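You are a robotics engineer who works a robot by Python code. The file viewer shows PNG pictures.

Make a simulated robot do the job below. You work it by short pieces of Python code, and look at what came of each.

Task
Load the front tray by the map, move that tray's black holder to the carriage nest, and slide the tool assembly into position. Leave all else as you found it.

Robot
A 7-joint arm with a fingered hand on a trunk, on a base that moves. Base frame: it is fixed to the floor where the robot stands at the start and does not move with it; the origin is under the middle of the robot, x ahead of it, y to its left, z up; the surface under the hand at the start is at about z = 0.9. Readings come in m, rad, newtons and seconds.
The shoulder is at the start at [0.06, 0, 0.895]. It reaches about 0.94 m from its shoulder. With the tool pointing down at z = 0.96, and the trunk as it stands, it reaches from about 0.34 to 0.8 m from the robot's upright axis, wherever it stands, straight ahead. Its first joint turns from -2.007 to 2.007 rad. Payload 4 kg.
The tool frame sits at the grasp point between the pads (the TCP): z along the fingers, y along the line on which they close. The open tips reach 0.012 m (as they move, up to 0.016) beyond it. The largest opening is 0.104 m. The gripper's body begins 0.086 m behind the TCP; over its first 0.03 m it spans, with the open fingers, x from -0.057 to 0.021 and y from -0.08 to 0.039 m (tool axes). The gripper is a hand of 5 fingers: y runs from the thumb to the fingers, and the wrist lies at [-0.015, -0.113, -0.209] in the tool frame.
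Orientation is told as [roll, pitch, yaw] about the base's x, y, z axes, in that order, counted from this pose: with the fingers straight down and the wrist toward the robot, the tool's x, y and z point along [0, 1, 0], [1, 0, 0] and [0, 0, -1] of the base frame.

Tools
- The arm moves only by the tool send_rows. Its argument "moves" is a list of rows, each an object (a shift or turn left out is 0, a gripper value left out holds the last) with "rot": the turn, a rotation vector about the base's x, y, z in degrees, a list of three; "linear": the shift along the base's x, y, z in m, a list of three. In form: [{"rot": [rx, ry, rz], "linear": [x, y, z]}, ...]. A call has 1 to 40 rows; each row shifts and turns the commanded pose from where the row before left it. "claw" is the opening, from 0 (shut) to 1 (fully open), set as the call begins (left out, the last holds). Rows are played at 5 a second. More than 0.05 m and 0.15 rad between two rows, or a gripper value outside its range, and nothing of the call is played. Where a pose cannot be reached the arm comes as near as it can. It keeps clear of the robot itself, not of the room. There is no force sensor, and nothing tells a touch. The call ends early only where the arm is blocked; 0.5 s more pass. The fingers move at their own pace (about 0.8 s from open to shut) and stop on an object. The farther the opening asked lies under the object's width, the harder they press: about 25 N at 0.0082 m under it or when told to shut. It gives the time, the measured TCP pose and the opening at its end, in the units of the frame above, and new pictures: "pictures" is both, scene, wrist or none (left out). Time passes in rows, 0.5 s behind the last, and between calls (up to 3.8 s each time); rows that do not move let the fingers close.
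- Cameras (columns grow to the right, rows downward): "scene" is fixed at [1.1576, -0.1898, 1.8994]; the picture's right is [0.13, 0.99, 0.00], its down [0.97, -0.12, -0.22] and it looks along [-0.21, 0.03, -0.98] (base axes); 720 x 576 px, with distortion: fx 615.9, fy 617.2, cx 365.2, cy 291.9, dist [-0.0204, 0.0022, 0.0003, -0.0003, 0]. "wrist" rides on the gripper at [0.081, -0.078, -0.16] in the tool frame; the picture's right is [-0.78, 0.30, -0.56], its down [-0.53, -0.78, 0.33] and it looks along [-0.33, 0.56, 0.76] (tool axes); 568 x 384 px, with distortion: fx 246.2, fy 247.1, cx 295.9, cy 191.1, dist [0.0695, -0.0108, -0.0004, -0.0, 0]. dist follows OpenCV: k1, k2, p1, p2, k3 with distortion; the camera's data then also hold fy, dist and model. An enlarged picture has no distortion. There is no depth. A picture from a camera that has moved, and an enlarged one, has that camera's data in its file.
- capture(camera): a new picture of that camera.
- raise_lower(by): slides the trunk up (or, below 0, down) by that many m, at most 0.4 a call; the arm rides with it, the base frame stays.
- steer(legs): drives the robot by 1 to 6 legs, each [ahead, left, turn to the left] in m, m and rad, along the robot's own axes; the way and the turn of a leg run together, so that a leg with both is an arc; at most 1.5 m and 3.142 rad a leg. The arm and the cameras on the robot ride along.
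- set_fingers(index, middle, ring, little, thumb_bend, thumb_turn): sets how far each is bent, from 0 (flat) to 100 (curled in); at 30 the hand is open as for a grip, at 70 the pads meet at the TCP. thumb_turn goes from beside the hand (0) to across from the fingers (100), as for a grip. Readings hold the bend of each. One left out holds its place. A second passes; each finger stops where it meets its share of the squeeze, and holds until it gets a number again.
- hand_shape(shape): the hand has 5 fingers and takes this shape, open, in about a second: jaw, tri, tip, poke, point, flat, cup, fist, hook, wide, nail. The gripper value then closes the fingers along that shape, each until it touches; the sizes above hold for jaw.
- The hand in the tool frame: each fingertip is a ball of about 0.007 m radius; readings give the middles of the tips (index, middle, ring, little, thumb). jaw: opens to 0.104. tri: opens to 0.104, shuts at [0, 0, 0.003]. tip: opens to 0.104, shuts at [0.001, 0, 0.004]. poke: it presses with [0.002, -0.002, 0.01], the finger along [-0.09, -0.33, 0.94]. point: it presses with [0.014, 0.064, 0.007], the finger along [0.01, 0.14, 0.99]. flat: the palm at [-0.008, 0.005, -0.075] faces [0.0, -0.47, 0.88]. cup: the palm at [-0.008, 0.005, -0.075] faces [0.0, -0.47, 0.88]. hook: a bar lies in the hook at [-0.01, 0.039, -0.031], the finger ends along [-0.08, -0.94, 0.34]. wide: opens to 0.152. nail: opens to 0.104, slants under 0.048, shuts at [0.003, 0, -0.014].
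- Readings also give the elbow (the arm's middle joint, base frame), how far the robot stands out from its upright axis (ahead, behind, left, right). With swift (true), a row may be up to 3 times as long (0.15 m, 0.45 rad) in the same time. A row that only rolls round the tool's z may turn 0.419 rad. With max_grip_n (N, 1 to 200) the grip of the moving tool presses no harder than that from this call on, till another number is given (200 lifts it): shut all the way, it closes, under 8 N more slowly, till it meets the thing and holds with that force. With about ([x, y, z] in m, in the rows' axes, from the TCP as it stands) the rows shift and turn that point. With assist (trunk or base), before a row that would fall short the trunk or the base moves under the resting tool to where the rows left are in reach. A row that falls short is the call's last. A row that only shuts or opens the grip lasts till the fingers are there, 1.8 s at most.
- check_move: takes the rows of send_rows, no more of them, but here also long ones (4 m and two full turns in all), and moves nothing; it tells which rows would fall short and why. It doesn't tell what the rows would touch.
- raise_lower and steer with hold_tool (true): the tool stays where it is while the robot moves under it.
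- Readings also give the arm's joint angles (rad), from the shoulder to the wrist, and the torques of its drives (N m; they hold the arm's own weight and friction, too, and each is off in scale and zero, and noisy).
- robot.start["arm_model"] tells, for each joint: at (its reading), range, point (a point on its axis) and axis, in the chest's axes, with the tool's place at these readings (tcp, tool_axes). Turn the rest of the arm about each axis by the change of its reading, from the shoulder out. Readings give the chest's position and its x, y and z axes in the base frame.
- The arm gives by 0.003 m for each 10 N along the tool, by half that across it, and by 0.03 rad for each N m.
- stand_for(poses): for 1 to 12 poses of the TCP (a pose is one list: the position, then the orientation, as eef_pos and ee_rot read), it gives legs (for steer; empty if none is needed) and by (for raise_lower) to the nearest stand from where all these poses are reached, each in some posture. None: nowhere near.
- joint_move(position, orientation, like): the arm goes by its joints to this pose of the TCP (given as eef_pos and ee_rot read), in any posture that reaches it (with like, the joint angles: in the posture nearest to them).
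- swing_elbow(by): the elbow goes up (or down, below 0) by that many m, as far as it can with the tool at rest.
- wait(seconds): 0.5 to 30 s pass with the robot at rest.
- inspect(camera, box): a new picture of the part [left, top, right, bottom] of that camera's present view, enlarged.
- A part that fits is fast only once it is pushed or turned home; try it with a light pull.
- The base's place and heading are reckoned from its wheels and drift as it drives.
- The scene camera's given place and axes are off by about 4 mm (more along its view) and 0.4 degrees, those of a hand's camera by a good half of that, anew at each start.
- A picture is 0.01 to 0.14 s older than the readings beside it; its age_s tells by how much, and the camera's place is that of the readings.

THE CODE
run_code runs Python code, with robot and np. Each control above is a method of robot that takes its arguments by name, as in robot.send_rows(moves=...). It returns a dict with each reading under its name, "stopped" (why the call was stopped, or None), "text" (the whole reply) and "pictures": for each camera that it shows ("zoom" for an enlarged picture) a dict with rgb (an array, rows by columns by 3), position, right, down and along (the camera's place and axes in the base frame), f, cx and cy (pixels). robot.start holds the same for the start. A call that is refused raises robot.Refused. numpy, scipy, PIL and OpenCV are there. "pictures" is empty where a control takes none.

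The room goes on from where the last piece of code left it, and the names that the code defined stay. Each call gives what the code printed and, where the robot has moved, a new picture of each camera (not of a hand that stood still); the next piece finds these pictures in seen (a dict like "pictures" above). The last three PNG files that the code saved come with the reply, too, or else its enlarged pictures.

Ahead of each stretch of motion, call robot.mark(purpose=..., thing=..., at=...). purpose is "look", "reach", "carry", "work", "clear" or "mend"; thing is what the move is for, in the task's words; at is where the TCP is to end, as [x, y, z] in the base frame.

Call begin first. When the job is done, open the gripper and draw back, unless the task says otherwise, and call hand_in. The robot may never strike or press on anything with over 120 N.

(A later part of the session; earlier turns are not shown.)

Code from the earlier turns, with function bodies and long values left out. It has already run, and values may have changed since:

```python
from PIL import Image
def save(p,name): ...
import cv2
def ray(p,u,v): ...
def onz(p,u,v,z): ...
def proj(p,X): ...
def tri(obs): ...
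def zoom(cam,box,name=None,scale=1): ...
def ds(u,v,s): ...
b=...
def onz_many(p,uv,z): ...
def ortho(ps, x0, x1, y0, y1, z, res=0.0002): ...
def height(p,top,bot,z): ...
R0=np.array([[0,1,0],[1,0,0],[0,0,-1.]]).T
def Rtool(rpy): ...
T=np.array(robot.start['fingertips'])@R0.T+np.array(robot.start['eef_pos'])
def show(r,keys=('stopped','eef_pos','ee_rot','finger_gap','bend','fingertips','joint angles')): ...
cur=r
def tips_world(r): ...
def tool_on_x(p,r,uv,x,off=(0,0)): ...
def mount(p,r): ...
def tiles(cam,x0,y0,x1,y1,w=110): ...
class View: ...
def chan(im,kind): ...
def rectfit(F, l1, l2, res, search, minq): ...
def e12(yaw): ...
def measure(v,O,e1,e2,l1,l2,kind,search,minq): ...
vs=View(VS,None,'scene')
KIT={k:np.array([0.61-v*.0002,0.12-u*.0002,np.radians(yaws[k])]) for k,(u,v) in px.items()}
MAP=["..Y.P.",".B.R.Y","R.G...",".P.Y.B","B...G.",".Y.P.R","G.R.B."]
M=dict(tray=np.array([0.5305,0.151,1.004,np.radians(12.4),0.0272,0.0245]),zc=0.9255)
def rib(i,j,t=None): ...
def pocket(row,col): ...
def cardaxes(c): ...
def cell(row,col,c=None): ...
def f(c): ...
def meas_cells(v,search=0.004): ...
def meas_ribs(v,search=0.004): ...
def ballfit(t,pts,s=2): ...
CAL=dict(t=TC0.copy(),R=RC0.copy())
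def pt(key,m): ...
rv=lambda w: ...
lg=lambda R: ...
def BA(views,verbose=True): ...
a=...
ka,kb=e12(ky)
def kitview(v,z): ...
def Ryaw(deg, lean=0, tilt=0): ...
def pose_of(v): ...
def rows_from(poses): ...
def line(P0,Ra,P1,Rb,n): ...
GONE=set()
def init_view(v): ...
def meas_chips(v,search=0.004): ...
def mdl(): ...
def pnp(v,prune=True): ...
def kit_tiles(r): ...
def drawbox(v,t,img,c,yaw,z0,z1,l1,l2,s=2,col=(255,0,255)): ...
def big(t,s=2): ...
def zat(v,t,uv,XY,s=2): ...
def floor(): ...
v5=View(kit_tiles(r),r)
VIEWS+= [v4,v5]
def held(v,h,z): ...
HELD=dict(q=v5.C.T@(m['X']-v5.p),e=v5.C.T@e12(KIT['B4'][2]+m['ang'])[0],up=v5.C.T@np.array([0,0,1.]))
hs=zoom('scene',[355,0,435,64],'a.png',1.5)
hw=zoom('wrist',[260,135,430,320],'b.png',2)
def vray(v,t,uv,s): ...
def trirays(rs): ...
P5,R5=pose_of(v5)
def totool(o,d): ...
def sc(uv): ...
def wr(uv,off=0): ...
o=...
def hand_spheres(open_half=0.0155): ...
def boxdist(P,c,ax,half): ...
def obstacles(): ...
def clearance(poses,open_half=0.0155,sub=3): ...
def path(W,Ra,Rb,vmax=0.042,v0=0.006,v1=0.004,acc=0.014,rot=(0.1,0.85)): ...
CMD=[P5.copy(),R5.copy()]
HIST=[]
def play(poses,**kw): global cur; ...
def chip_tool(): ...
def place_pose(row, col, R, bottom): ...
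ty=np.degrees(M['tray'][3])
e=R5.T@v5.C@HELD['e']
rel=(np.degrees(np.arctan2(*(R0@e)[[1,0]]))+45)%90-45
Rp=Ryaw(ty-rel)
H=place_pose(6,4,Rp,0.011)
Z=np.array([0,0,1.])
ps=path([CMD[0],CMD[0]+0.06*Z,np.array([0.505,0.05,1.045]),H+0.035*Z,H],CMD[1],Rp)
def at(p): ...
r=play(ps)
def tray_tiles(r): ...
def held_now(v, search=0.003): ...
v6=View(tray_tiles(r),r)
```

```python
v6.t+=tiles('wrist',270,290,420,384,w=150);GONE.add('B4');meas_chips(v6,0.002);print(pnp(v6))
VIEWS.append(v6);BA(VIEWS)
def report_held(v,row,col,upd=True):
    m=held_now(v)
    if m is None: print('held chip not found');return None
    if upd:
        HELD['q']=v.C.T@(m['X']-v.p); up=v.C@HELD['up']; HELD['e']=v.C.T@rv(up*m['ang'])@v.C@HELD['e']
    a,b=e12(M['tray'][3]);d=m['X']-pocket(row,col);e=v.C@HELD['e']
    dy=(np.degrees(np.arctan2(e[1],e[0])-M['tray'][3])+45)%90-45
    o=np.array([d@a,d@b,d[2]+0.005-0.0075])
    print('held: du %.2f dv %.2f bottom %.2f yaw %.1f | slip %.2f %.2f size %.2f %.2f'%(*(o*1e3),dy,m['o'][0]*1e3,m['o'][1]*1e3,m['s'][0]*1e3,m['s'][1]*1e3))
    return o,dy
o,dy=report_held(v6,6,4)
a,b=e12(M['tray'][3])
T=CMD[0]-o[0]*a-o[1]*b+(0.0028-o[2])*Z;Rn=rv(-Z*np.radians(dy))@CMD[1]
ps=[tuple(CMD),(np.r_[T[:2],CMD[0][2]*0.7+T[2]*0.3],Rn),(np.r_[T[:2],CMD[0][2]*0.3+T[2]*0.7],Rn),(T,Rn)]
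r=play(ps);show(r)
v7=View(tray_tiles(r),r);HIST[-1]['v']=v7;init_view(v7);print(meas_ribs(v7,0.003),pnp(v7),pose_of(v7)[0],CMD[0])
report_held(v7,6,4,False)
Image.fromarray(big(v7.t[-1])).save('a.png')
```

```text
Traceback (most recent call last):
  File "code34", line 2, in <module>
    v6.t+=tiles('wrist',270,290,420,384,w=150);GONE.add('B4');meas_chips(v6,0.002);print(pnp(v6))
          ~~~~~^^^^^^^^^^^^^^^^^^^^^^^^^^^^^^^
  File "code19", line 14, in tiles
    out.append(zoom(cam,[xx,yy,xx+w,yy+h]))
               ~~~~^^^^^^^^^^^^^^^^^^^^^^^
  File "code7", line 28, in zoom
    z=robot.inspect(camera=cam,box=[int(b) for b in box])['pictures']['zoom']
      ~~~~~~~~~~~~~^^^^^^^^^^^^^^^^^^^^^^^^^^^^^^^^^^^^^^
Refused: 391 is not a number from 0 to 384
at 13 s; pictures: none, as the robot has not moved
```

```python
v6.t+=[zoom('wrist',[270,282,420,384])];meas_chips(v6,0.002);print(pnp(v6))
VIEWS.append(v6);BA(VIEWS)
def report_held(v,row,col,upd=True):
    m=held_now(v)
    if m is None: print('held chip not found');return None
    if upd:
        HELD['q']=v.C.T@(m['X']-v.p); up=v.C@HELD['up']; HELD['e']=v.C.T@rv(up*m['ang'])@v.C@HELD['e']
    a,b=e12(M['tray'][3]);d=m['X']-pocket(row,col);e=v.C@HELD['e']
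    dy=(np.degrees(np.arctan2(e[1],e[0])-M['tray'][3])+45)%90-45
    o=np.array([d@a,d@b,d[2]+0.005-0.0075])
    print('held: du %.2f dv %.2f bottom %.2f yaw %.1f | slip %.2f %.2f size %.2f %.2f'%(*(o*1e3),dy,m['o'][0]*1e3,m['o'][1]*1e3,m['s'][0]*1e3,m['s'][1]*1e3))
    return o,dy
m=held(v5,KIT['B4'],M['zc']); HELD=dict(q=v5.C.T@(m['X']-v5.p),e=v5.C.T@e12(KIT['B4'][2]+m['ang'])[0],up=v5.C.T@np.array([0,0,1.]))
o,dy=report_held(v6,6,4)
a,b=e12(M['tray'][3])
T=CMD[0]-o[0]*a-o[1]*b+(0.0028-o[2])*Z;Rn=rv(-Z*np.radians(dy))@CMD[1]
assert np.abs(o[:2]).max()<0.003
ps=[tuple(CMD),(np.r_[T[:2],CMD[0][2]*0.7+T[2]*0.3],Rn),(np.r_[T[:2],CMD[0][2]*0.3+T[2]*0.7],Rn),(T,Rn)]
r=play(ps);show(r)
v7=View(tray_tiles(r),r);HIST[-1]['v']=v7;init_view(v7);print(meas_ribs(v7,0.003),pnp(v7),pose_of(v7)[0],CMD[0])
report_held(v7,6,4,False)
Image.fromarray(big(v7.t[-1])).save('a.png')
```

```text
(44, 0.051036363284373235)
tray [0.5337 0.1575 1.0013 0.2114 0.0274 0.0246] card [ 0.6183  0.0574  0.9446 -0.106   0.2448  0.0241  0.0259] zc 0.9160672592390261 sd [0.7952 0.7044 1.3253 1.4046]
mount [ 0.0821 -0.076  -0.161 ] [ 0.002  -0.0023 -0.002 ] sd [0.6392 0.6882 1.2002 1.3178 1.0153 1.6084] bias [-0.0002 -0.0028 -0.0004  0.0011 -0.0017 -0.    ]
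rms 0.029 n 41 [-0.19 -0.7  -0.42] [-0.8 -0.2 -0.8]
rms 0.021 n 46 [ 0.43 -0.88  0.51] [-0.1 -0.1 -1.5]
rms 0.015 n 51 [0.23 3.14 3.07] [-7.7 -5.   1.5]
rms 0.014 n 20 [-1.41  0.04 -0.22] [0.1 0.6 1.5]
rms 0.015 n 20 [-0.16  0.76  0.95] [ 1.1 -0.2  1.4]
rms 0.013 n 16 [ 0.5   1.27 -0.42] [ 0.6 -0.3  0.7]
rms 0.013 n 16 [ 0.24 -0.36 -0.59] [1.2 1.  0.9]
rms 0.025 n 44 [ 0.06 -0.06  0.22] [-1.4 -1.6 -1.8]
held: du 0.26 dv -1.15 bottom 9.28 yaw 0.3 | slip -0.01 -0.40 size 9.22 9.08
stopped None
eef_pos [0.5439, 0.1865, 1.0148]
ee_rot [0.002, 0.0, 0.19]
finger_gap 0.0133
bend [64.0, 99.0, 100.0, 100.0, 65.0, 100.0]
fingertips [[0.0001, 0.015, 0.0041], [-0.0076, -0.0025, -0.057], [-0.0245, -0.0057, -0.0638], [-0.0374, -0.006, -0.0689], [0.0001, -0.0153, 0.0032]]
joint angles [-0.18, 0.152, 0.229, 1.475, -0.199, 0.89, 0.281]
21 (21, 0.02922668325244629) [0.5425 0.1853 1.0128] [0.5419 0.1859 1.0128]
held: du 1.11 dv 0.71 bottom 4.18 yaw -0.2 | slip -0.02 -0.09 size 9.23 9.08
at 14 s; pictures: scene, wrist, a.png
```

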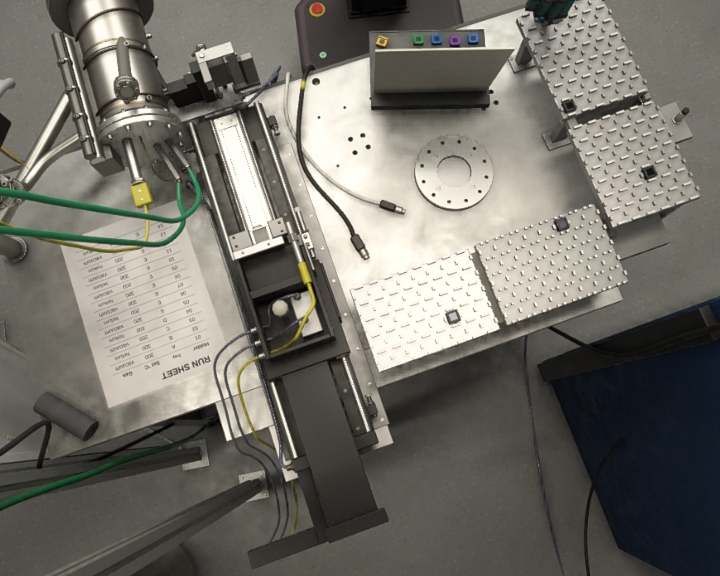

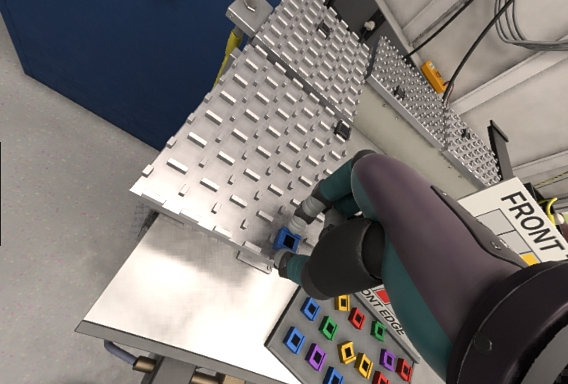

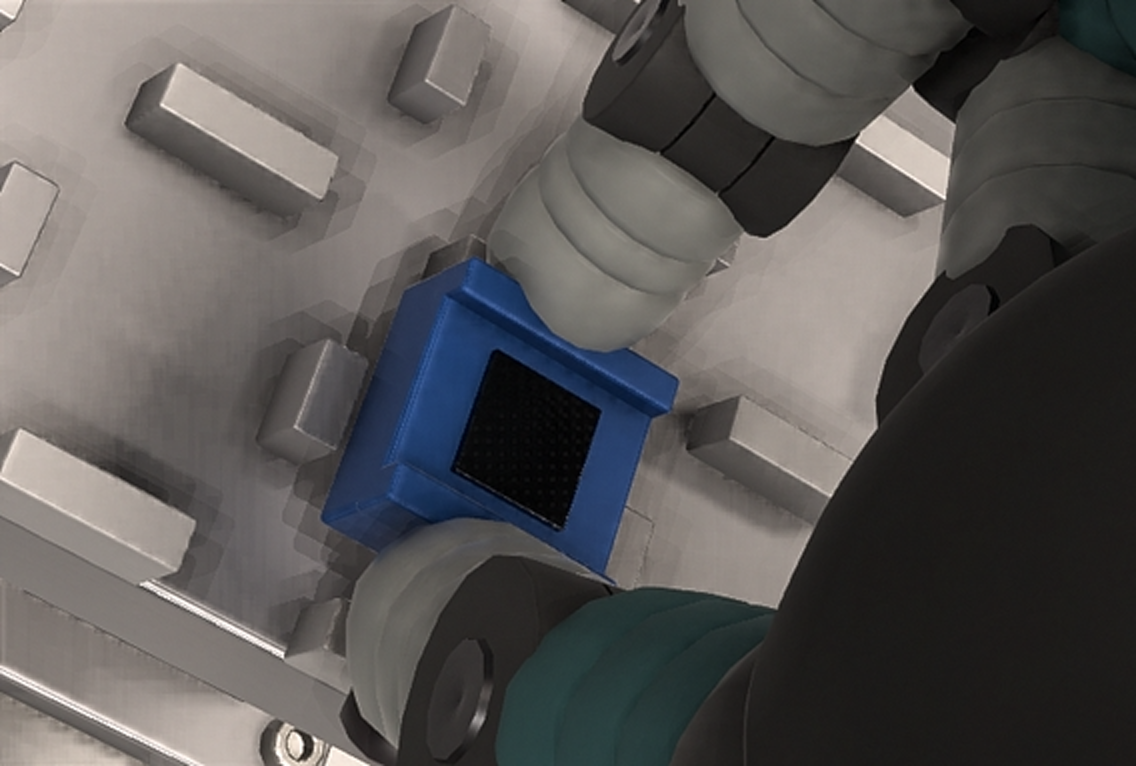

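```python
P7,R7=pose_of(v7)
o_,d_=vray(v7,v7.t[-1],(342,712),2);o_=R7.T@(o_-P7);d_=R7.T@d_
print('thumb nail corner',[o_+d_*(x-o_[0])/d_[0] for x in (0.004,0.005,0.006)])
robot.mark(purpose='clear',thing='blue holder in the front tray',at=at(CMD[0]))
T=CMD[0]-0.0008*Z-0.0005*b
r=play([tuple(CMD),(T,CMD[1]),(T,CMD[1])],claw=0.25);show(r)
v8=View(tray_tiles(r),r);HIST[-1]['v']=v8;init_view(v8);print(meas_ribs(v8,0.003),pnp(v8),pose_of(v8)[0],CMD[0])
def seated(v,row,col):
    a,b=e12(M['tray'][3]);m=measure(v,pocket(row,col)+0.0025*Z,a,b,0.009,0.009,'unsat',0.004,3)
    if m is None: return None
    return np.round([m['o'][0]*1e3,m['o'][1]*1e3,np.degrees(m['ang']),m['s'][0]*1e3,m['s'][1]*1e3],2)
print(seated(v8,6,4))
Image.fromarray(big(v8.t[-1])).save('a.png')
```

```text
thumb nail corner [array([ 0.004 , -0.0203,  0.0086]), array([ 0.005 , -0.0211,  0.0064]), array([ 0.006 , -0.0218,  0.0042])]
stopped None
eef_pos [0.5432, 0.1848, 1.011]
ee_rot [0.002, 0.002, 0.192]
finger_gap 0.0256
bend [59.0, 93.0, 95.0, 96.0, 60.0, 100.0]
fingertips [[0.0001, 0.0199, 0.0042], [-0.0092, -0.0033, -0.0468], [-0.0235, -0.0073, -0.056], [-0.0359, -0.008, -0.0622], [0.0003, -0.0212, 0.0029]]
joint angles [-0.178, 0.152, 0.229, 1.48, -0.197, 0.885, 0.278]
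30 (30, 0.03187560530081349) [0.5423 0.1845 1.0108] [0.542  0.1854 1.012 ]
[-0.62  0.94  0.41  9.13  9.21]
at 15 s; pictures: scene, wrist, a.png
```

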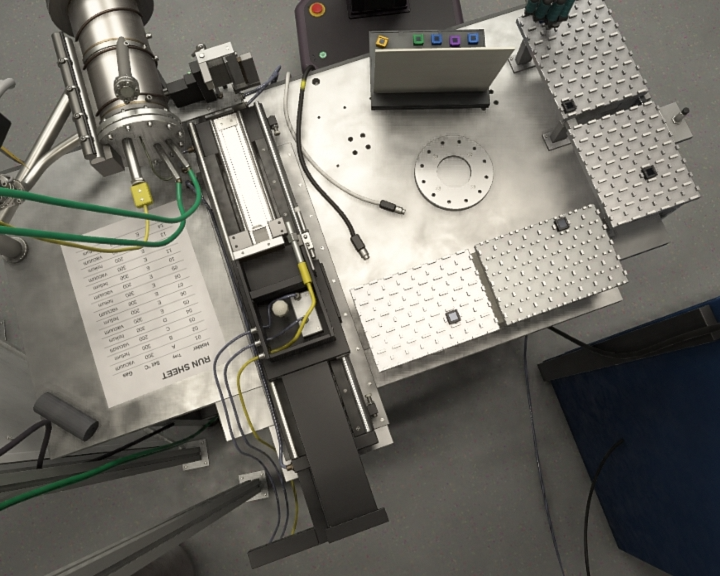

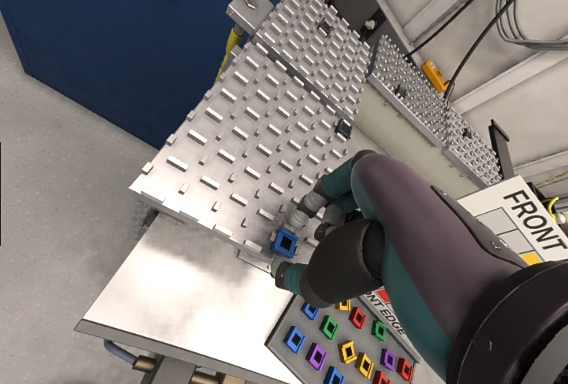

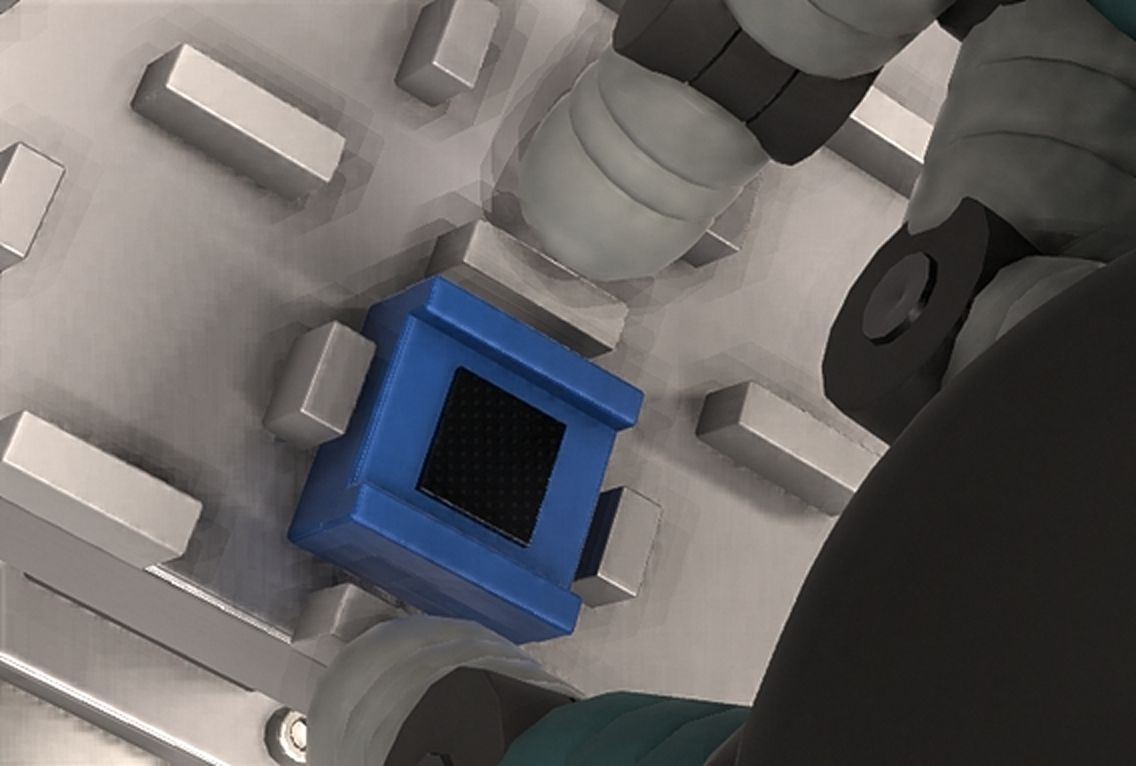

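```python
VIEWS+=[v8]
PLACED={(6,4):'B4'}
CMD[0]=CMD[0]+np.array([0.0002,-0.001,-0.0013])
CHIP=np.array([-0.0001,-0.0001,0.0057])   # where the chip should lie in the tool frame at the grip
BALLMID=np.array([0,0,0.0036])
def grip_pose(name,R,off=(0,0),dz=0):
    c=np.r_[KIT[name][:2]+np.array(off),M['zc']]+(0.0021+dz)*Z
    return c-R@(BALLMID+[-0.0001,-0.0002,0])
def via_tray_kit(A,B):
    # A over the tray, B in the kit; goes round the card's left edge and over the tray's corner
    W=[A,A+0.04*Z]
    if A[0]>0.60: W.append(np.array([0.555,min(A[1],0.22)-0.02,1.05]))
    W+=[np.array([min(B[0],0.52),max(B[1]+0.03,0.075),1.05]),B+0.06*Z,B]
    return W
def reach(name,R,hover=0.0,claw=0.215,off=(0,0),dz=0,stay=1,W=None,dry=False,rot=(0.12,0.85)):
    G=grip_pose(name,R,off,dz);B=G+hover*Z
    ps=[tuple(CMD)]*stay+path(W(CMD[0],B) if W else via_tray_kit(CMD[0],B),CMD[1],R,rot=rot)
    cl=clearance(ps[stay+2:-2],0.019);cm=robot.check_move(moves=rows_from(ps))['text'].split('\n')[0]
    print('reach',name,len(ps),cl,'end',clearance(ps[-3:],0.019)['card'],cm)
    if dry: return ps
    assert cm.startswith('every row') and min(cl.values())>4
    robot.mark(purpose='reach',thing=COL[name[0]]+' holder in the kit',at=at(G))
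    r=play(ps,claw=claw);t=np.array(r['fingertips']);print('tips',t[0],t[4],'joints',r['joint angles'])
    return look_kit(name)
COL=dict(R='red',G='green',B='blue',Y='yellow',P='purple')
def aimed_tiles(pts,w=130):
    # a few enlarged views that cover the given points
    v=View([robot.capture(camera='wrist')['pictures']['wrist']],cur);init_view(v);t=v.t[0]
    q=(np.array(pts)-v.p)@v.C;n=q[:,:2]/q[:,2:3];r2=(n**2).sum(1,keepdims=True)
    uv=n*(1+0.0695*r2-0.0108*r2**2)*246.5+[295.9,191.1]
    ok=(q[:,2]>0.03)&(r2[:,0]<1.6)&(uv[:,0]>15)&(uv[:,0]<553)&(uv[:,1]>15)&(uv[:,1]<369)
    hand=np.array([[345,160],[375,150],[500,262],[568,265],[568,384],[440,384],[375,300],[305,295],[300,250],[325,205]],np.float32)
    uv=np.array([p for p in uv[ok] if cv2.pointPolygonTest(hand,(float(p[0]),float(p[1])),False)<0]).reshape(-1,2)
    h=int(w*384/568);out=[]
    while len(uv) and len(out)<7:
        best=None
        for x in range(0,568-w+1,6):
            mx=(uv[:,0]>x+13)&(uv[:,0]<x+w-13)
            if not mx.any(): continue
            for y in range(0,384-h+1,6):
                m=mx&(uv[:,1]>y+13)&(uv[:,1]<y+h-13)
                if best is None or m.sum()>best[0]: best=(m.sum(),x,y,m)
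        if best is None or best[0]==0: break
        out.append(zoom('wrist',[best[1],best[2],best[1]+w,best[2]+h]));uv=uv[~best[3]]
    return out+[zoom('wrist',[243,207,338,271])]
def landmarks(kit=True,tray=True):
    P=[]
    if kit: P+=[np.r_[h[:2],M['zc']] for k,h in KIT.items() if k not in GONE]+[cell(i,j) for i in range(7) for j in range(6) if MAP[i][j]!='.']
    if tray: P+=[rib(i,j) for i in range(8) for j in range(6)]
    return P
def look_kit(name):
    v=View(aimed_tiles(landmarks(True,False),140),cur);HIST[-1]['v']=v;init_view(v)
    meas_chips(v,0.004);meas_cells(v,0.004);v.obs.pop(('chip',name),None);q=pnp(v)
    P,R=pose_of(v);h=KIT[name];m=measure(v,np.r_[h[:2],M['zc']],*e12(h[2]),0.009,0.009,'unsat',0.004,3)
    v.m=m
    print('pnp',q,getattr(v,'bad',''),'pose-cmd',((P-CMD[0])*1e3).round(2),(lg(R@CMD[1].T)*1e3).round(1))
    if m: print('chip moved',np.round(np.array(m['o'])*1e3,2),'turn %.1f'%np.degrees(m['ang']),'size',np.round(np.array(m['s'])*1e3,2),'in tool',(R.T@(m['X']-P)*1e3).round(2))
    else: print('chip not found')
    Image.fromarray(big(v.t[-1],1.5)).save('a.png');return v
Rg=Ryaw(np.degrees(KIT['G3'][2]))
v=reach('G3',Rg,hover=0.011,stay=0)
```

```text
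reach G3 12 {'card': 75.3, 'tray': 30.8, 'tray2': 171.1, 'table': 35.2, 'stop': 220.7} end 69.9 every row is in reach
tips [-0.0003  0.0179  0.0043] [ 0.0001 -0.0192  0.0034] joints [0.059, -0.021, 0.016, 1.892, -0.066, 0.627, 0.108]
pnp (16, 0.02211348838527799)  pose-cmd [ 1.16  1.02 -0.64] [-1.1 -1.8 -3.5]
chip moved [ 0.05 -0.02] turn 0.3 size [9.13 9.16] in tool [-1.25 -1.23 16.06]
at 18 s; pictures: scene, wrist, a.png
```

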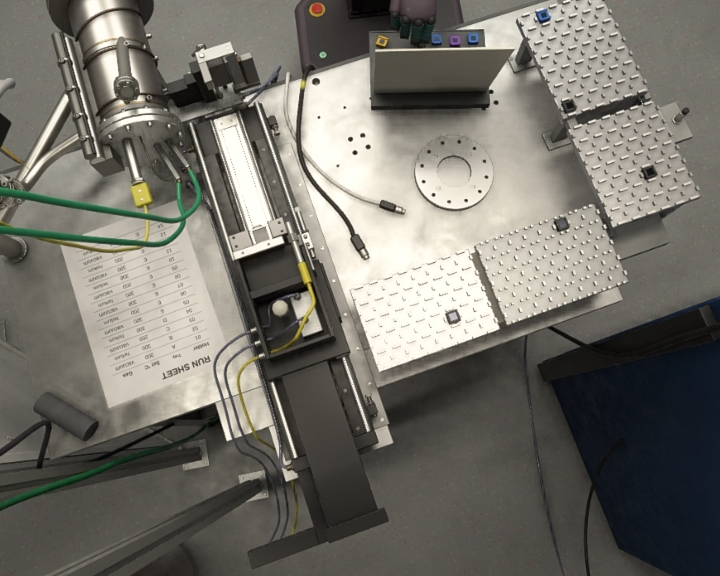

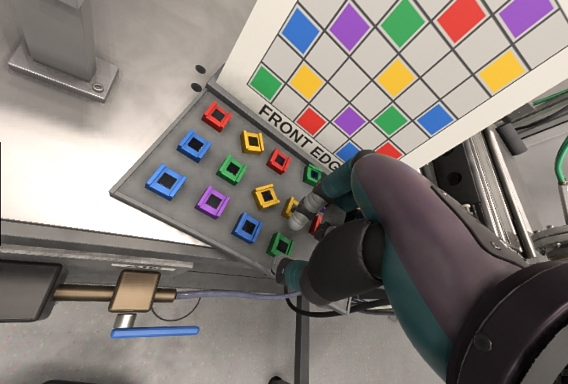

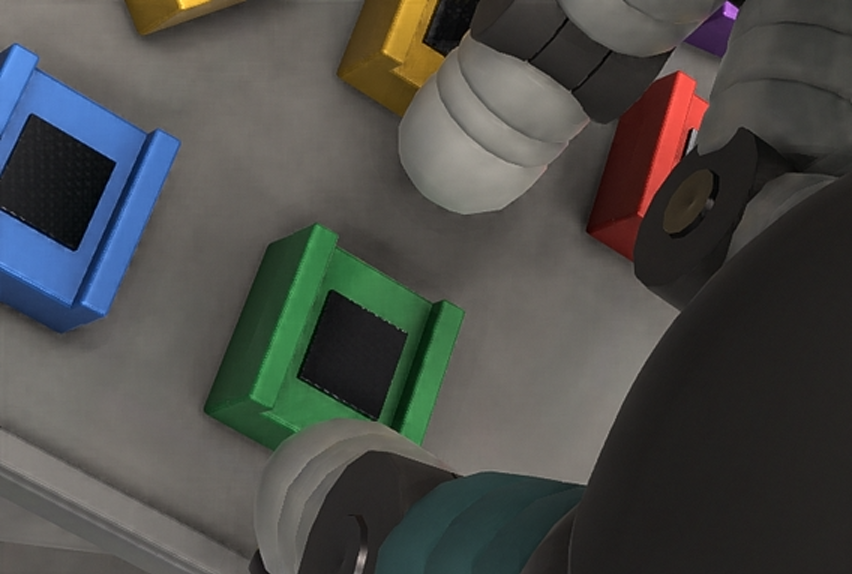

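```python
def descend(name,v,R,gain=0.7,off=(0,0),dz=0):
    P,_=pose_of(v);G=grip_pose(name,R,off,dz)-gain*(P-CMD[0])*np.array([1,1,0.5]);A=CMD[0]
    return play([tuple(CMD),(np.r_[G[:2],.65*A[2]+.35*G[2]],R),(np.r_[G[:2],.2*A[2]+.8*G[2]],R),(G,R)])
def grip(name,n=5):
    global HELD
    r=play([tuple(CMD)]*2,claw=0.0,max_grip_n=n);t=np.array(r['fingertips']);print('closed',t[0],t[4],r['finger_gap'],r['time_s'])
    v=look_kit(name);m=v.m;GONE.add(name)
    if m: HELD=dict(q=v.C.T@(m['X']-v.p),e=v.C.T@e12(KIT[name][2]+m['ang'])[0],up=v.C.T@Z,name=name)
    return v
r=descend('G3',v,Rg,dz=-0.0003)
v=look_kit('G3')
v=grip('G3')
```

```text
pnp (16, 0.02421466912078235)  pose-cmd [ 0.9  -0.12  0.69] [-0.8 -2.1 -3.8]
chip moved [ 0.03 -0.04] turn 0.0 size [9.17 9.14] in tool [ 0.69 -0.36  6.31]
closed [0.0014 0.0094 0.0024] [-0.0001 -0.0071  0.0026] 0.01 19.9
pnp (15, 0.025171428854352227)  pose-cmd [ 1.13 -0.62  2.9 ] [-0.9 -3.4 -4. ]
chip not found
at 20 s; pictures: scene, wrist, a.png
```

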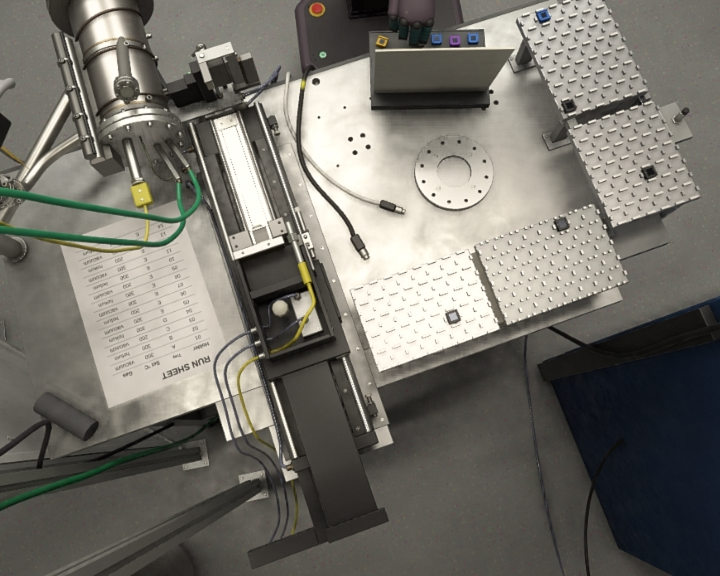

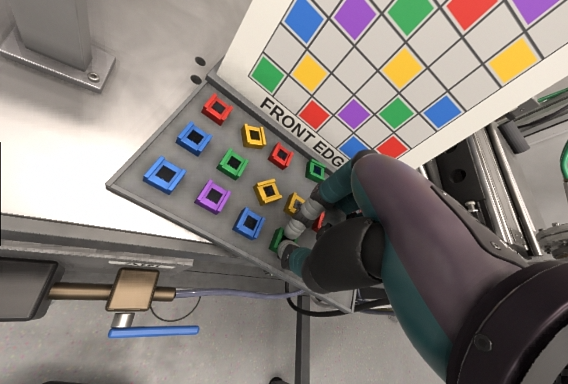

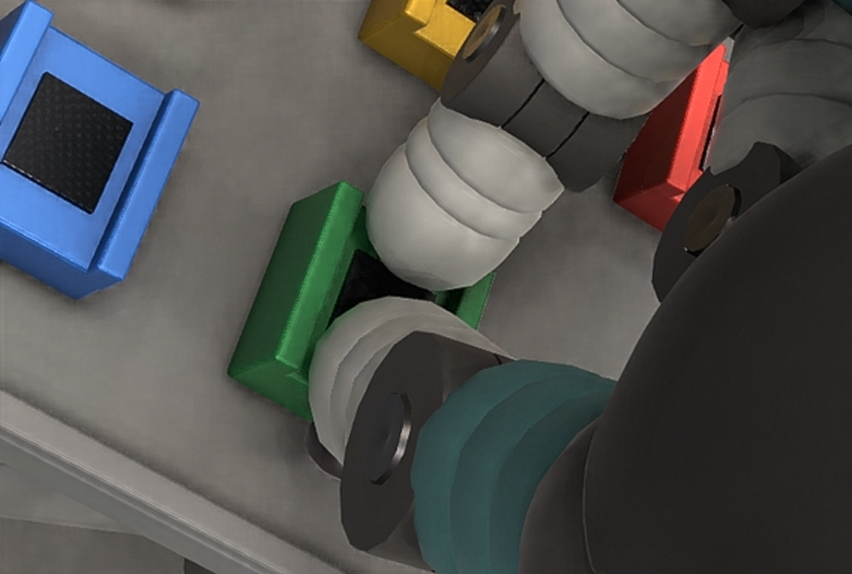

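```python
GONE.discard('G3')
robot.mark(purpose='mend',thing='green holder in the kit',at=at(CMD[0]))
r=play([tuple(CMD)]*2,claw=0.215);print(np.array(r['fingertips'])[[0,4]])
v=look_kit('G3')
```

```text
[[ 0.0005  0.0189  0.004 ]
 [-0.0003 -0.0196  0.0038]]
pnp (15, 0.024690526579362708)  pose-cmd [ 1.27 -0.59  0.04] [-1.  -0.8 -3.7]
chip moved [ 1.04 -0.12] turn 0.2 size [9.18 9.17] in tool [1.04 0.23 5.66]
at 21 s; pictures: scene, wrist, a.png
```

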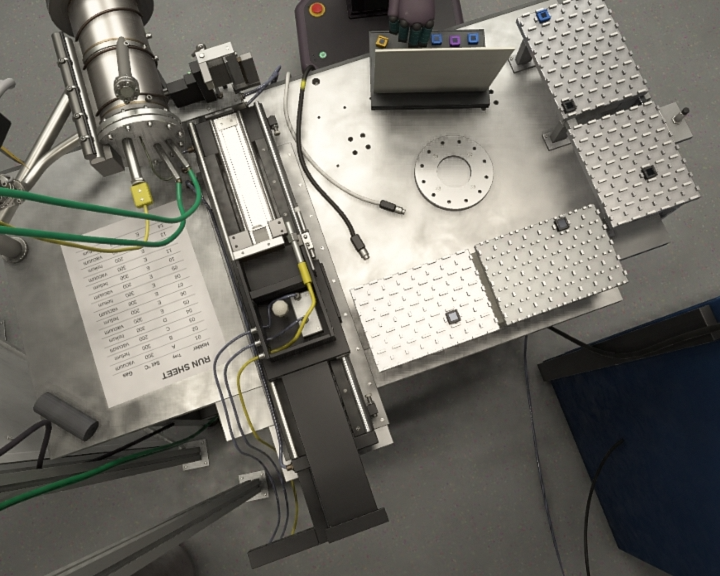

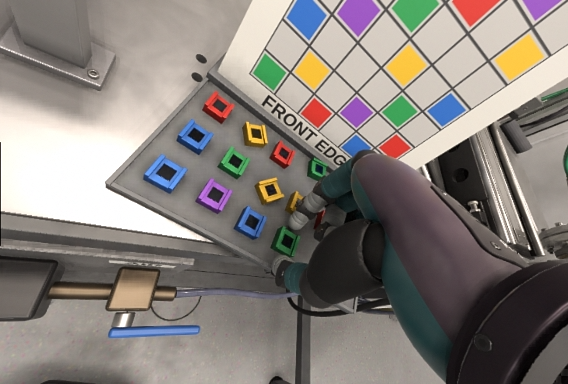

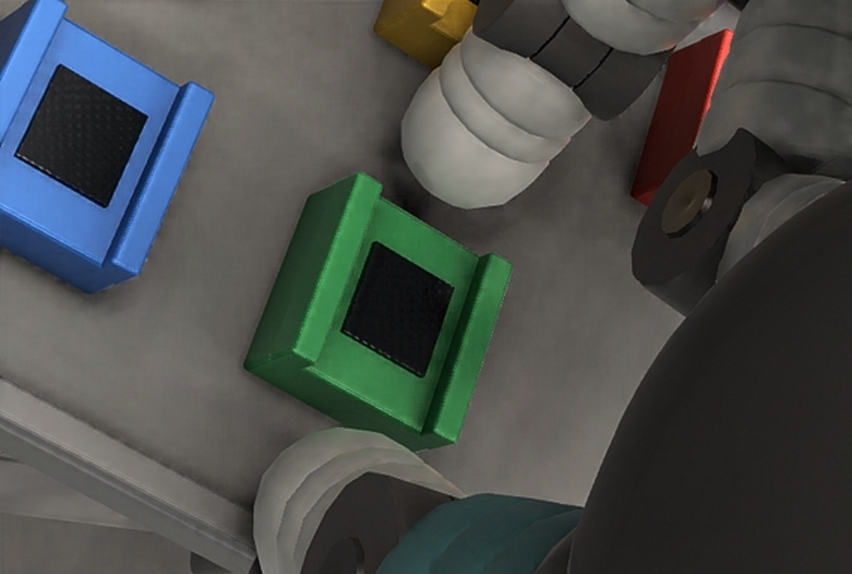

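```python
KIT['G3'][:2]=v.m['X'][:2]
T=CMD[0]+Rg@np.array([0.0008,0.0005,0.0023])
r=play([tuple(CMD),(T,CMD[1])]);print(np.array(r['fingertips'])[[0,4]])
v=look_kit('G3')
v=grip('G3',3.5)
```

```text
[[ 0.0005  0.0189  0.004 ]
 [-0.0003 -0.0196  0.0038]]
pnp (15, 0.02250729029433827)  pose-cmd [ 0.99 -0.94  2.25] [-0.8 -2.1 -3.6]
chip moved [ 0. -0.] turn 0.0 size [9.18 9.17] in tool [ 0.6  -0.02  5.57]
closed [0.0009 0.0099 0.0057] [-0.0002 -0.0178  0.0028] 0.0097 22.9
pnp (15, 0.024129666478048664)  pose-cmd [ 0.96 -0.66  2.68] [-0.2  0.2 -3.5]
chip moved [-3.92  0.47] turn 3.2 size [8.98 9.19] in tool [ 0.78 -3.87  6.  ]
at 23 s; pictures: scene, wrist, a.png
```

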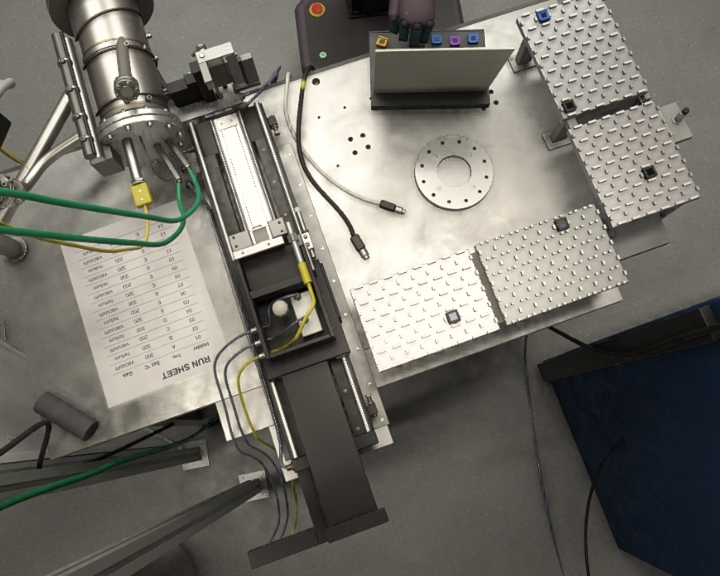

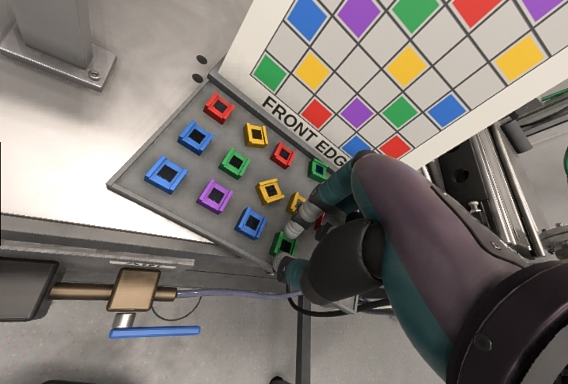

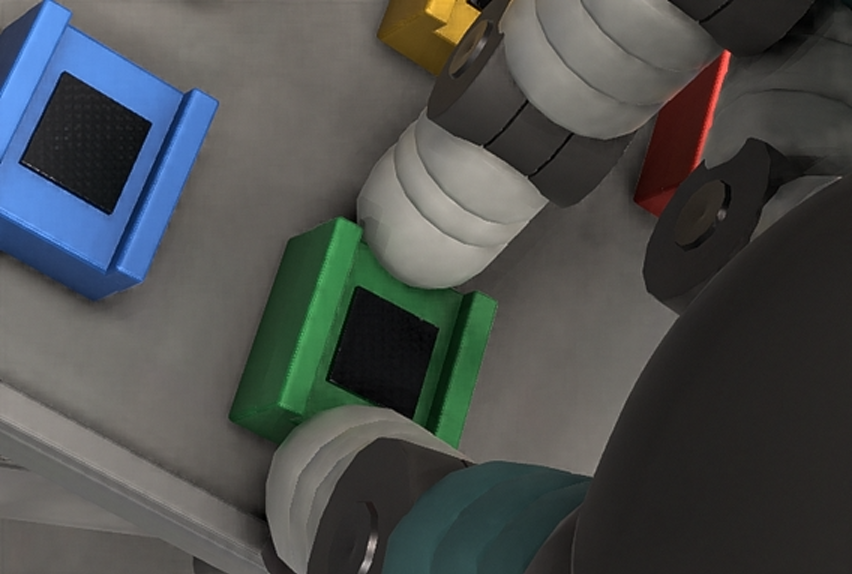

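```python
GONE.discard('G3')
T=CMD[0]+0.0025*Z
r=play([tuple(CMD),(T,CMD[1]),(T,CMD[1])],claw=0.215,max_grip_n=5);print(np.array(r['fingertips'])[[0,4]])
v=look_kit('G3')
def update_kit(v,name):
    if v.m: KIT[name][:2]=v.m['X'][:2];KIT[name][2]+=v.m['ang']
update_kit(v,'G3');print(KIT['G3'],np.degrees(KIT['G3'][2]))
Rg=Ryaw(np.degrees(KIT['G3'][2])+90)
G=grip_pose('G3',Rg)
ps=path([CMD[0],CMD[0]+0.03*Z,G+0.03*Z,G+0.011*Z],CMD[1],Rg,rot=(0.3,0.9));print(len(ps),clearance(ps,0.019))
print(robot.check_move(moves=rows_from(ps))['text'])
```

```text
[[ 0.0002  0.0183  0.0044]
 [-0.0001 -0.0208  0.0033]]
pnp (15, 0.023222775300290308)  pose-cmd [ 0.81 -1.06 -0.33] [-0.8 -0.7 -3.7]
chip moved [-3.54  0.4 ] turn 2.5 size [9.15 9.21] in tool [ 1.14 -3.4   5.49]
[ 0.498  -0.0113 -0.0634] -3.6340391606543148
15 {'card': 62.4, 'tray': 114.5, 'tray2': 251.7, 'table': 2.3, 'stop': 133.4}
every row is in reach
fingertips at the last pose, as now bent (base frame): [[0.499, 0.008, 0.929], [0.506, -0.016, 0.981], [0.523, -0.021, 0.989], [0.534, -0.022, 0.996], [0.497, -0.032, 0.93]]
at 24 s; pictures: scene, wrist, a.png
```

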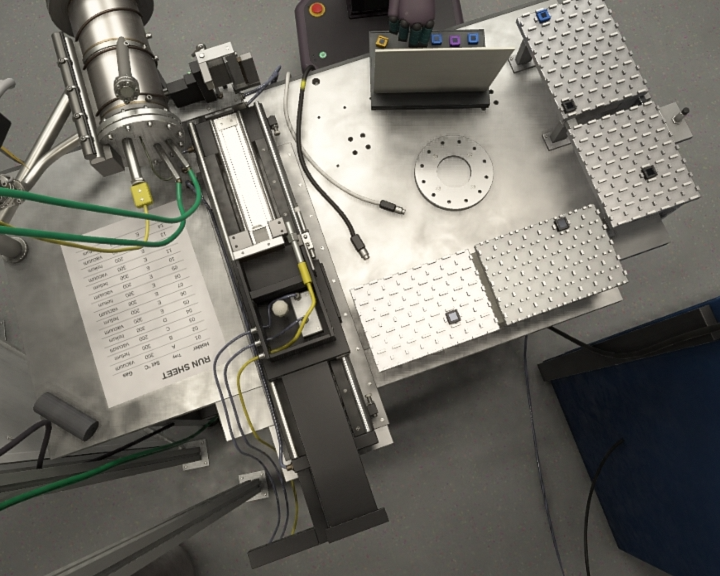

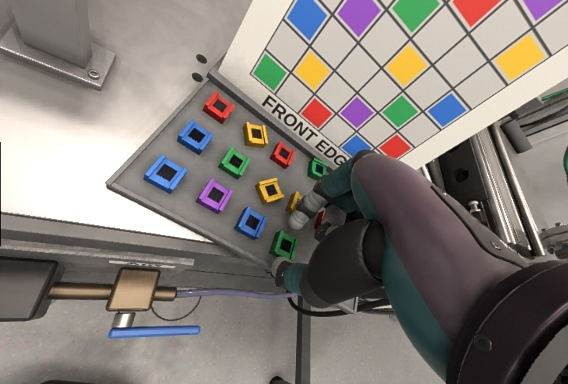

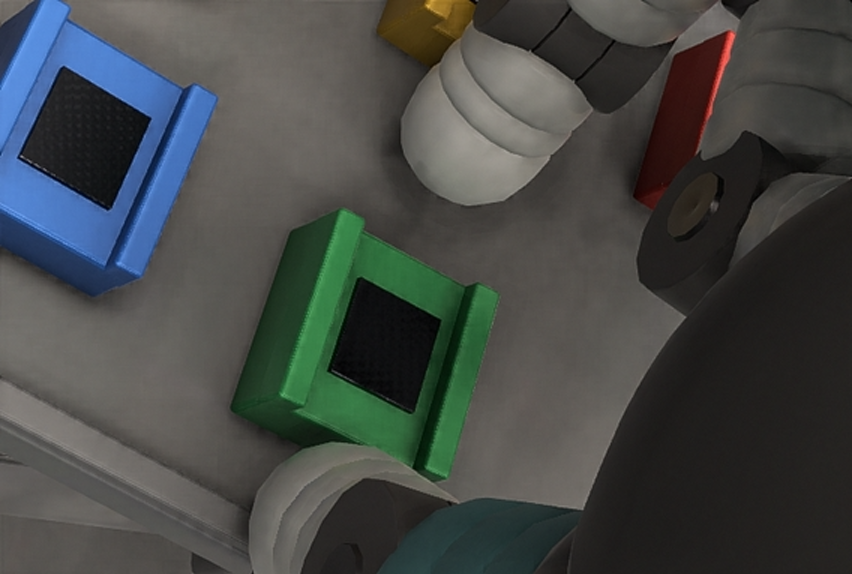

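```python
Rg=Ryaw(-5+90)
offG=tuple((-0.002*kb)[:2])
G=grip_pose('G3',Rg,offG)
ps=path([CMD[0],CMD[0]+0.03*Z,G+0.03*Z,G+0.010*Z],CMD[1],Rg,rot=(0.28,0.92))
robot.mark(purpose='mend',thing='green holder in the kit',at=at(G))
r=play(ps);show(r)
v=look_kit('G3');print(r['elbow'])
```

```text
stopped None
eef_pos [0.4994, -0.0135, 0.9316]
ee_rot [-0.001, 0.0, 1.483]
finger_gap 0.0231
bend [61.0, 93.0, 95.0, 96.0, 62.0, 100.0]
fingertips [[0.0007, 0.0176, 0.004], [-0.0079, -0.0039, -0.0469], [-0.0249, -0.0058, -0.0569], [-0.0374, -0.0085, -0.0618], [0.0002, -0.0189, 0.0029]]
joint angles [0.26, 0.351, -0.028, 1.457, 0.644, 1.501, -1.873]
pnp (4, 0.020195041517857722)  pose-cmd [1.14 0.24 0.14] [ 1.8 -1.5 -2.1]
chip moved [-0.03  0.02] turn 0.1 size [9.17 9.1 ] in tool [ 1.03  1.45 15.85]
[0.1756, -0.0297, 1.2208]
at 27 s; pictures: scene, wrist, a.png
```

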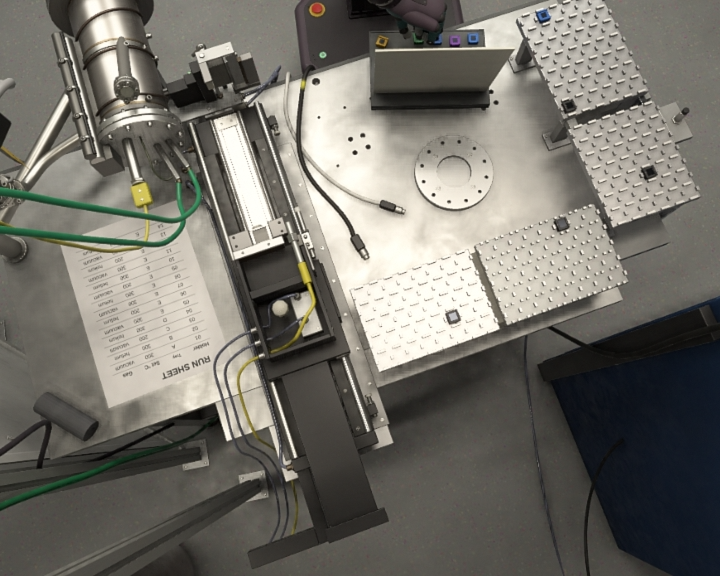

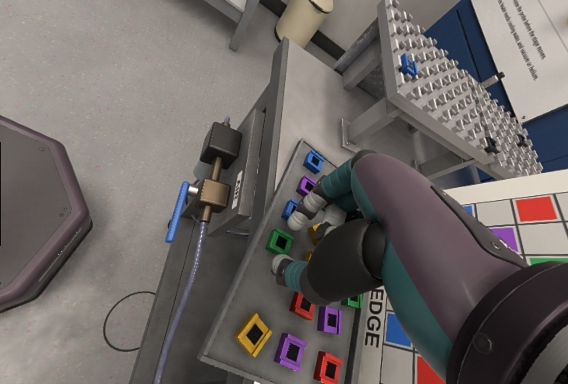

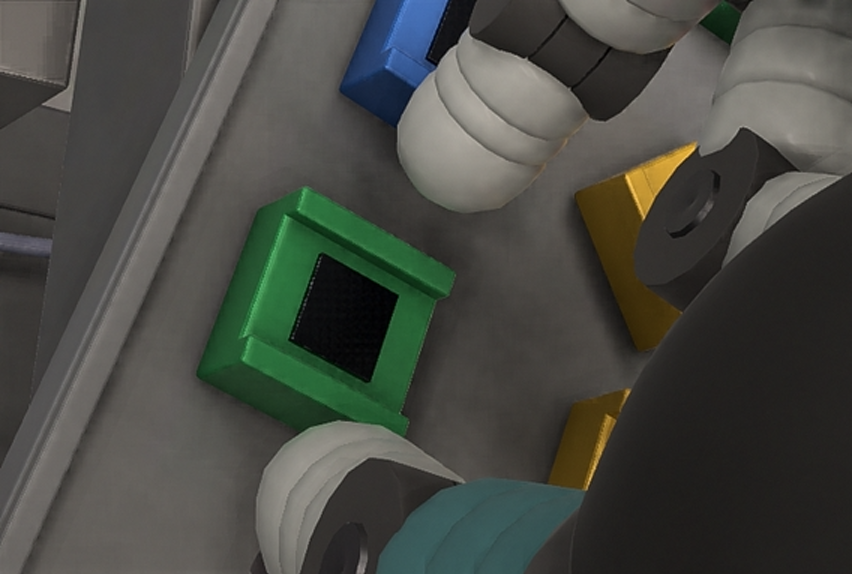

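```python
def look_kit(name):
    v=View(aimed_tiles(landmarks(True,False),140),cur);HIST[-1]['v']=v;init_view(v)
    n=meas_chips(v,0.004)+meas_cells(v,0.004);v.obs.pop(('chip',name),None)
    if n<10:
        v.t=aimed_tiles(landmarks(False,True),140)[:-1][:3]+v.t
        if n>=3: pnp(v)
        meas_ribs(v,0.003)
    q=pnp(v) if len(v.obs) else None
    P,R=pose_of(v);h=KIT[name];m=measure(v,np.r_[h[:2],M['zc']],*e12(h[2]),0.009,0.009,'unsat',0.004,3)
    v.m=m
    print('pnp',q,getattr(v,'bad',''),'pose-cmd',((P-CMD[0])*1e3).round(2),(lg(R@CMD[1].T)*1e3).round(1))
    if m: print('chip moved',np.round(np.array(m['o'])*1e3,2),'turn %.1f'%np.degrees(m['ang']),'size',np.round(np.array(m['s'])*1e3,2),'in tool',(R.T@(m['X']-P)*1e3).round(2))
    else: print('chip not found')
    Image.fromarray(big(v.t[-1],1.5)).save('a.png');return v
def ztool(v,name):
    P,R=pose_of(v);return (P+R@BALLMID)[2]-M['zc']+0.0036
v=look_kit('G3');vside=v
r=descend('G3',v,Rg,off=tuple((-0.0016*kb)[:2]),dz=-0.0007);print(np.array(r['fingertips'])[[0,4]])
v=look_kit('G3');print(ztool(v,'G3'))
if ztool(v,'G3')<0.0059: v=grip('G3',4)
```

```text
pnp (15, 0.026698029931038737)  pose-cmd [1.19 0.26 0.14] [ 1.6 -0.4 -2.4]
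chip moved [0.   0.03] turn 0.1 size [9.17 9.09] in tool [ 1.03  1.45 15.84]
[[ 0.0007  0.0176  0.004 ]
 [ 0.0002 -0.0189  0.0029]]
pnp (10, 0.021653422707611208)  pose-cmd [1.46 0.12 0.73] [ 0.8  0.5 -1.8]
chip moved [-0.02  0.06] turn 0.1 size [9.21 9.1 ] in tool [0.52 1.45 5.69]
0.005684569077048681
closed [0.0007 0.0149 0.0044] [ 0.0003 -0.0142  0.0022] 0.0158 29.5
pnp (7, 0.02049656271018403)  pose-cmd [1.36 0.13 0.62] [ 0.4  1.1 -2.2]
chip moved [-0.32 -0.85] turn 0.1 size [9.22 9.1 ] in tool [0.69 0.55 5.57]
at 30 s; pictures: scene, wrist, a.png
```

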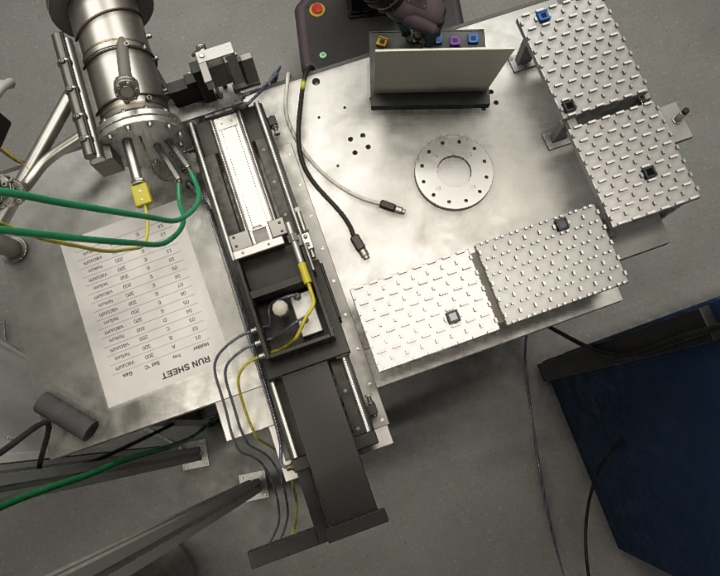

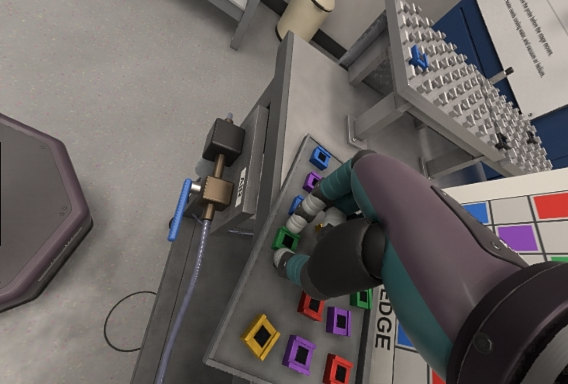

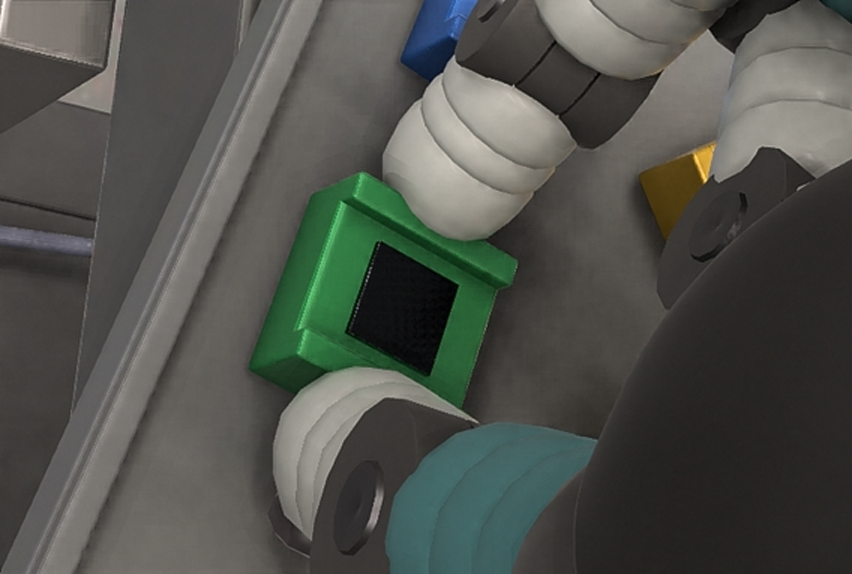

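```python
BIAS=dict(kit=np.array([0.00115,-0.0002,0.0003]),tray=np.zeros(3))
def via_kit_tray(A,B):
    W=[A,A+0.06*Z,np.array([min(A[0],0.52),max(A[1]+0.03,0.075),1.05])]
    if B[0]>0.60: W.append(np.array([0.555,min(B[1],0.22)-0.02,1.05]))
    return W+[B+0.04*Z,B]
def aligned(v,yaw_target):
    # tool rotation that keeps the holder level and turns it square to the tray, nearest to yaw_target
    P,R=pose_of(v);e=v.C@HELD['e'];hy=np.degrees(np.arctan2(e[1],e[0]));ty=np.degrees(M['tray'][3])
    now=np.degrees(np.arctan2(R[1,1],R[0,1]));d=yaw_target-now;d+=(ty-(hy+d)+45)%90-45
    return rv(Z*np.radians(d))@CMD[1]
def look_tray(row,col,upd=True):
    v=View(aimed_tiles(landmarks(False,True),150),cur);HIST[-1]['v']=v;init_view(v);meas_ribs(v,0.0035);q=pnp(v)
    P,R=pose_of(v);print('pnp',q,len(getattr(v,'bad','')),'pose-cmd',((P-CMD[0])*1e3).round(2),(lg(R@CMD[1].T)*1e3).round(1))
    v.h=report_held(v,row,col,upd);Image.fromarray(big(v.t[-1],1.5)).save('a.png');return v
def carry(v,row,col,yaw,W=None,dry=False,rot=(0.1,0.85),uv=(0,0)):
    R=aligned(v,yaw);a,b=e12(M['tray'][3]);H=place_pose(row,col,R,0.009)-BIAS['tray']+uv[0]*a+uv[1]*b
    assert MAP[row][col]==HELD['name'][0] and (row,col) not in PLACED
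    ps=path((W or via_kit_tray)(CMD[0],H),CMD[1],R,rot=rot)
    cl=clearance(ps[2:-2]);cm=robot.check_move(moves=rows_from(ps))['text'].split('\n')[0];c0=clearance(ps[:3])['card'];c1=clearance(ps[-3:])['card']
    print('carry',len(ps),cl,'ends',c0,c1,cm)
    if dry: return ps
    assert cm.startswith('every row') and min(cl.values())>3 and min(c0,c1)>1.5
    robot.mark(purpose='carry',thing=COL[HELD['name'][0]]+' holder to the front tray',at=at(H-0.005*Z))
    r=play(ps);t=np.array(r['fingertips']);print('tips',t[0],t[4],'joints',r['joint angles'])
    return look_tray(row,col)
VIEWS.append(vside)
v=carry(v,6,0,102)
```

```text
carry 14 {'card': 71.0, 'tray': 28.9, 'tray2': 161.2, 'table': 38.8, 'stop': 145.4} ends 61.8 117.1 every row is in reach
tips [0.0007 0.0149 0.0044] [ 0.0003 -0.0142  0.0022] joints [-0.22, 0.531, 0.204, 0.955, 0.531, 1.525, -1.353]
pnp (12, 0.019524184159061198) 0 pose-cmd [-0.32 -0.23  0.69] [ 1.7  2.1 -2.3]
held: du -0.41 dv -0.28 bottom 9.69 yaw -0.6 | slip -0.04 -0.14 size 9.19 9.17
at 33 s; pictures: scene, wrist, a.png
```

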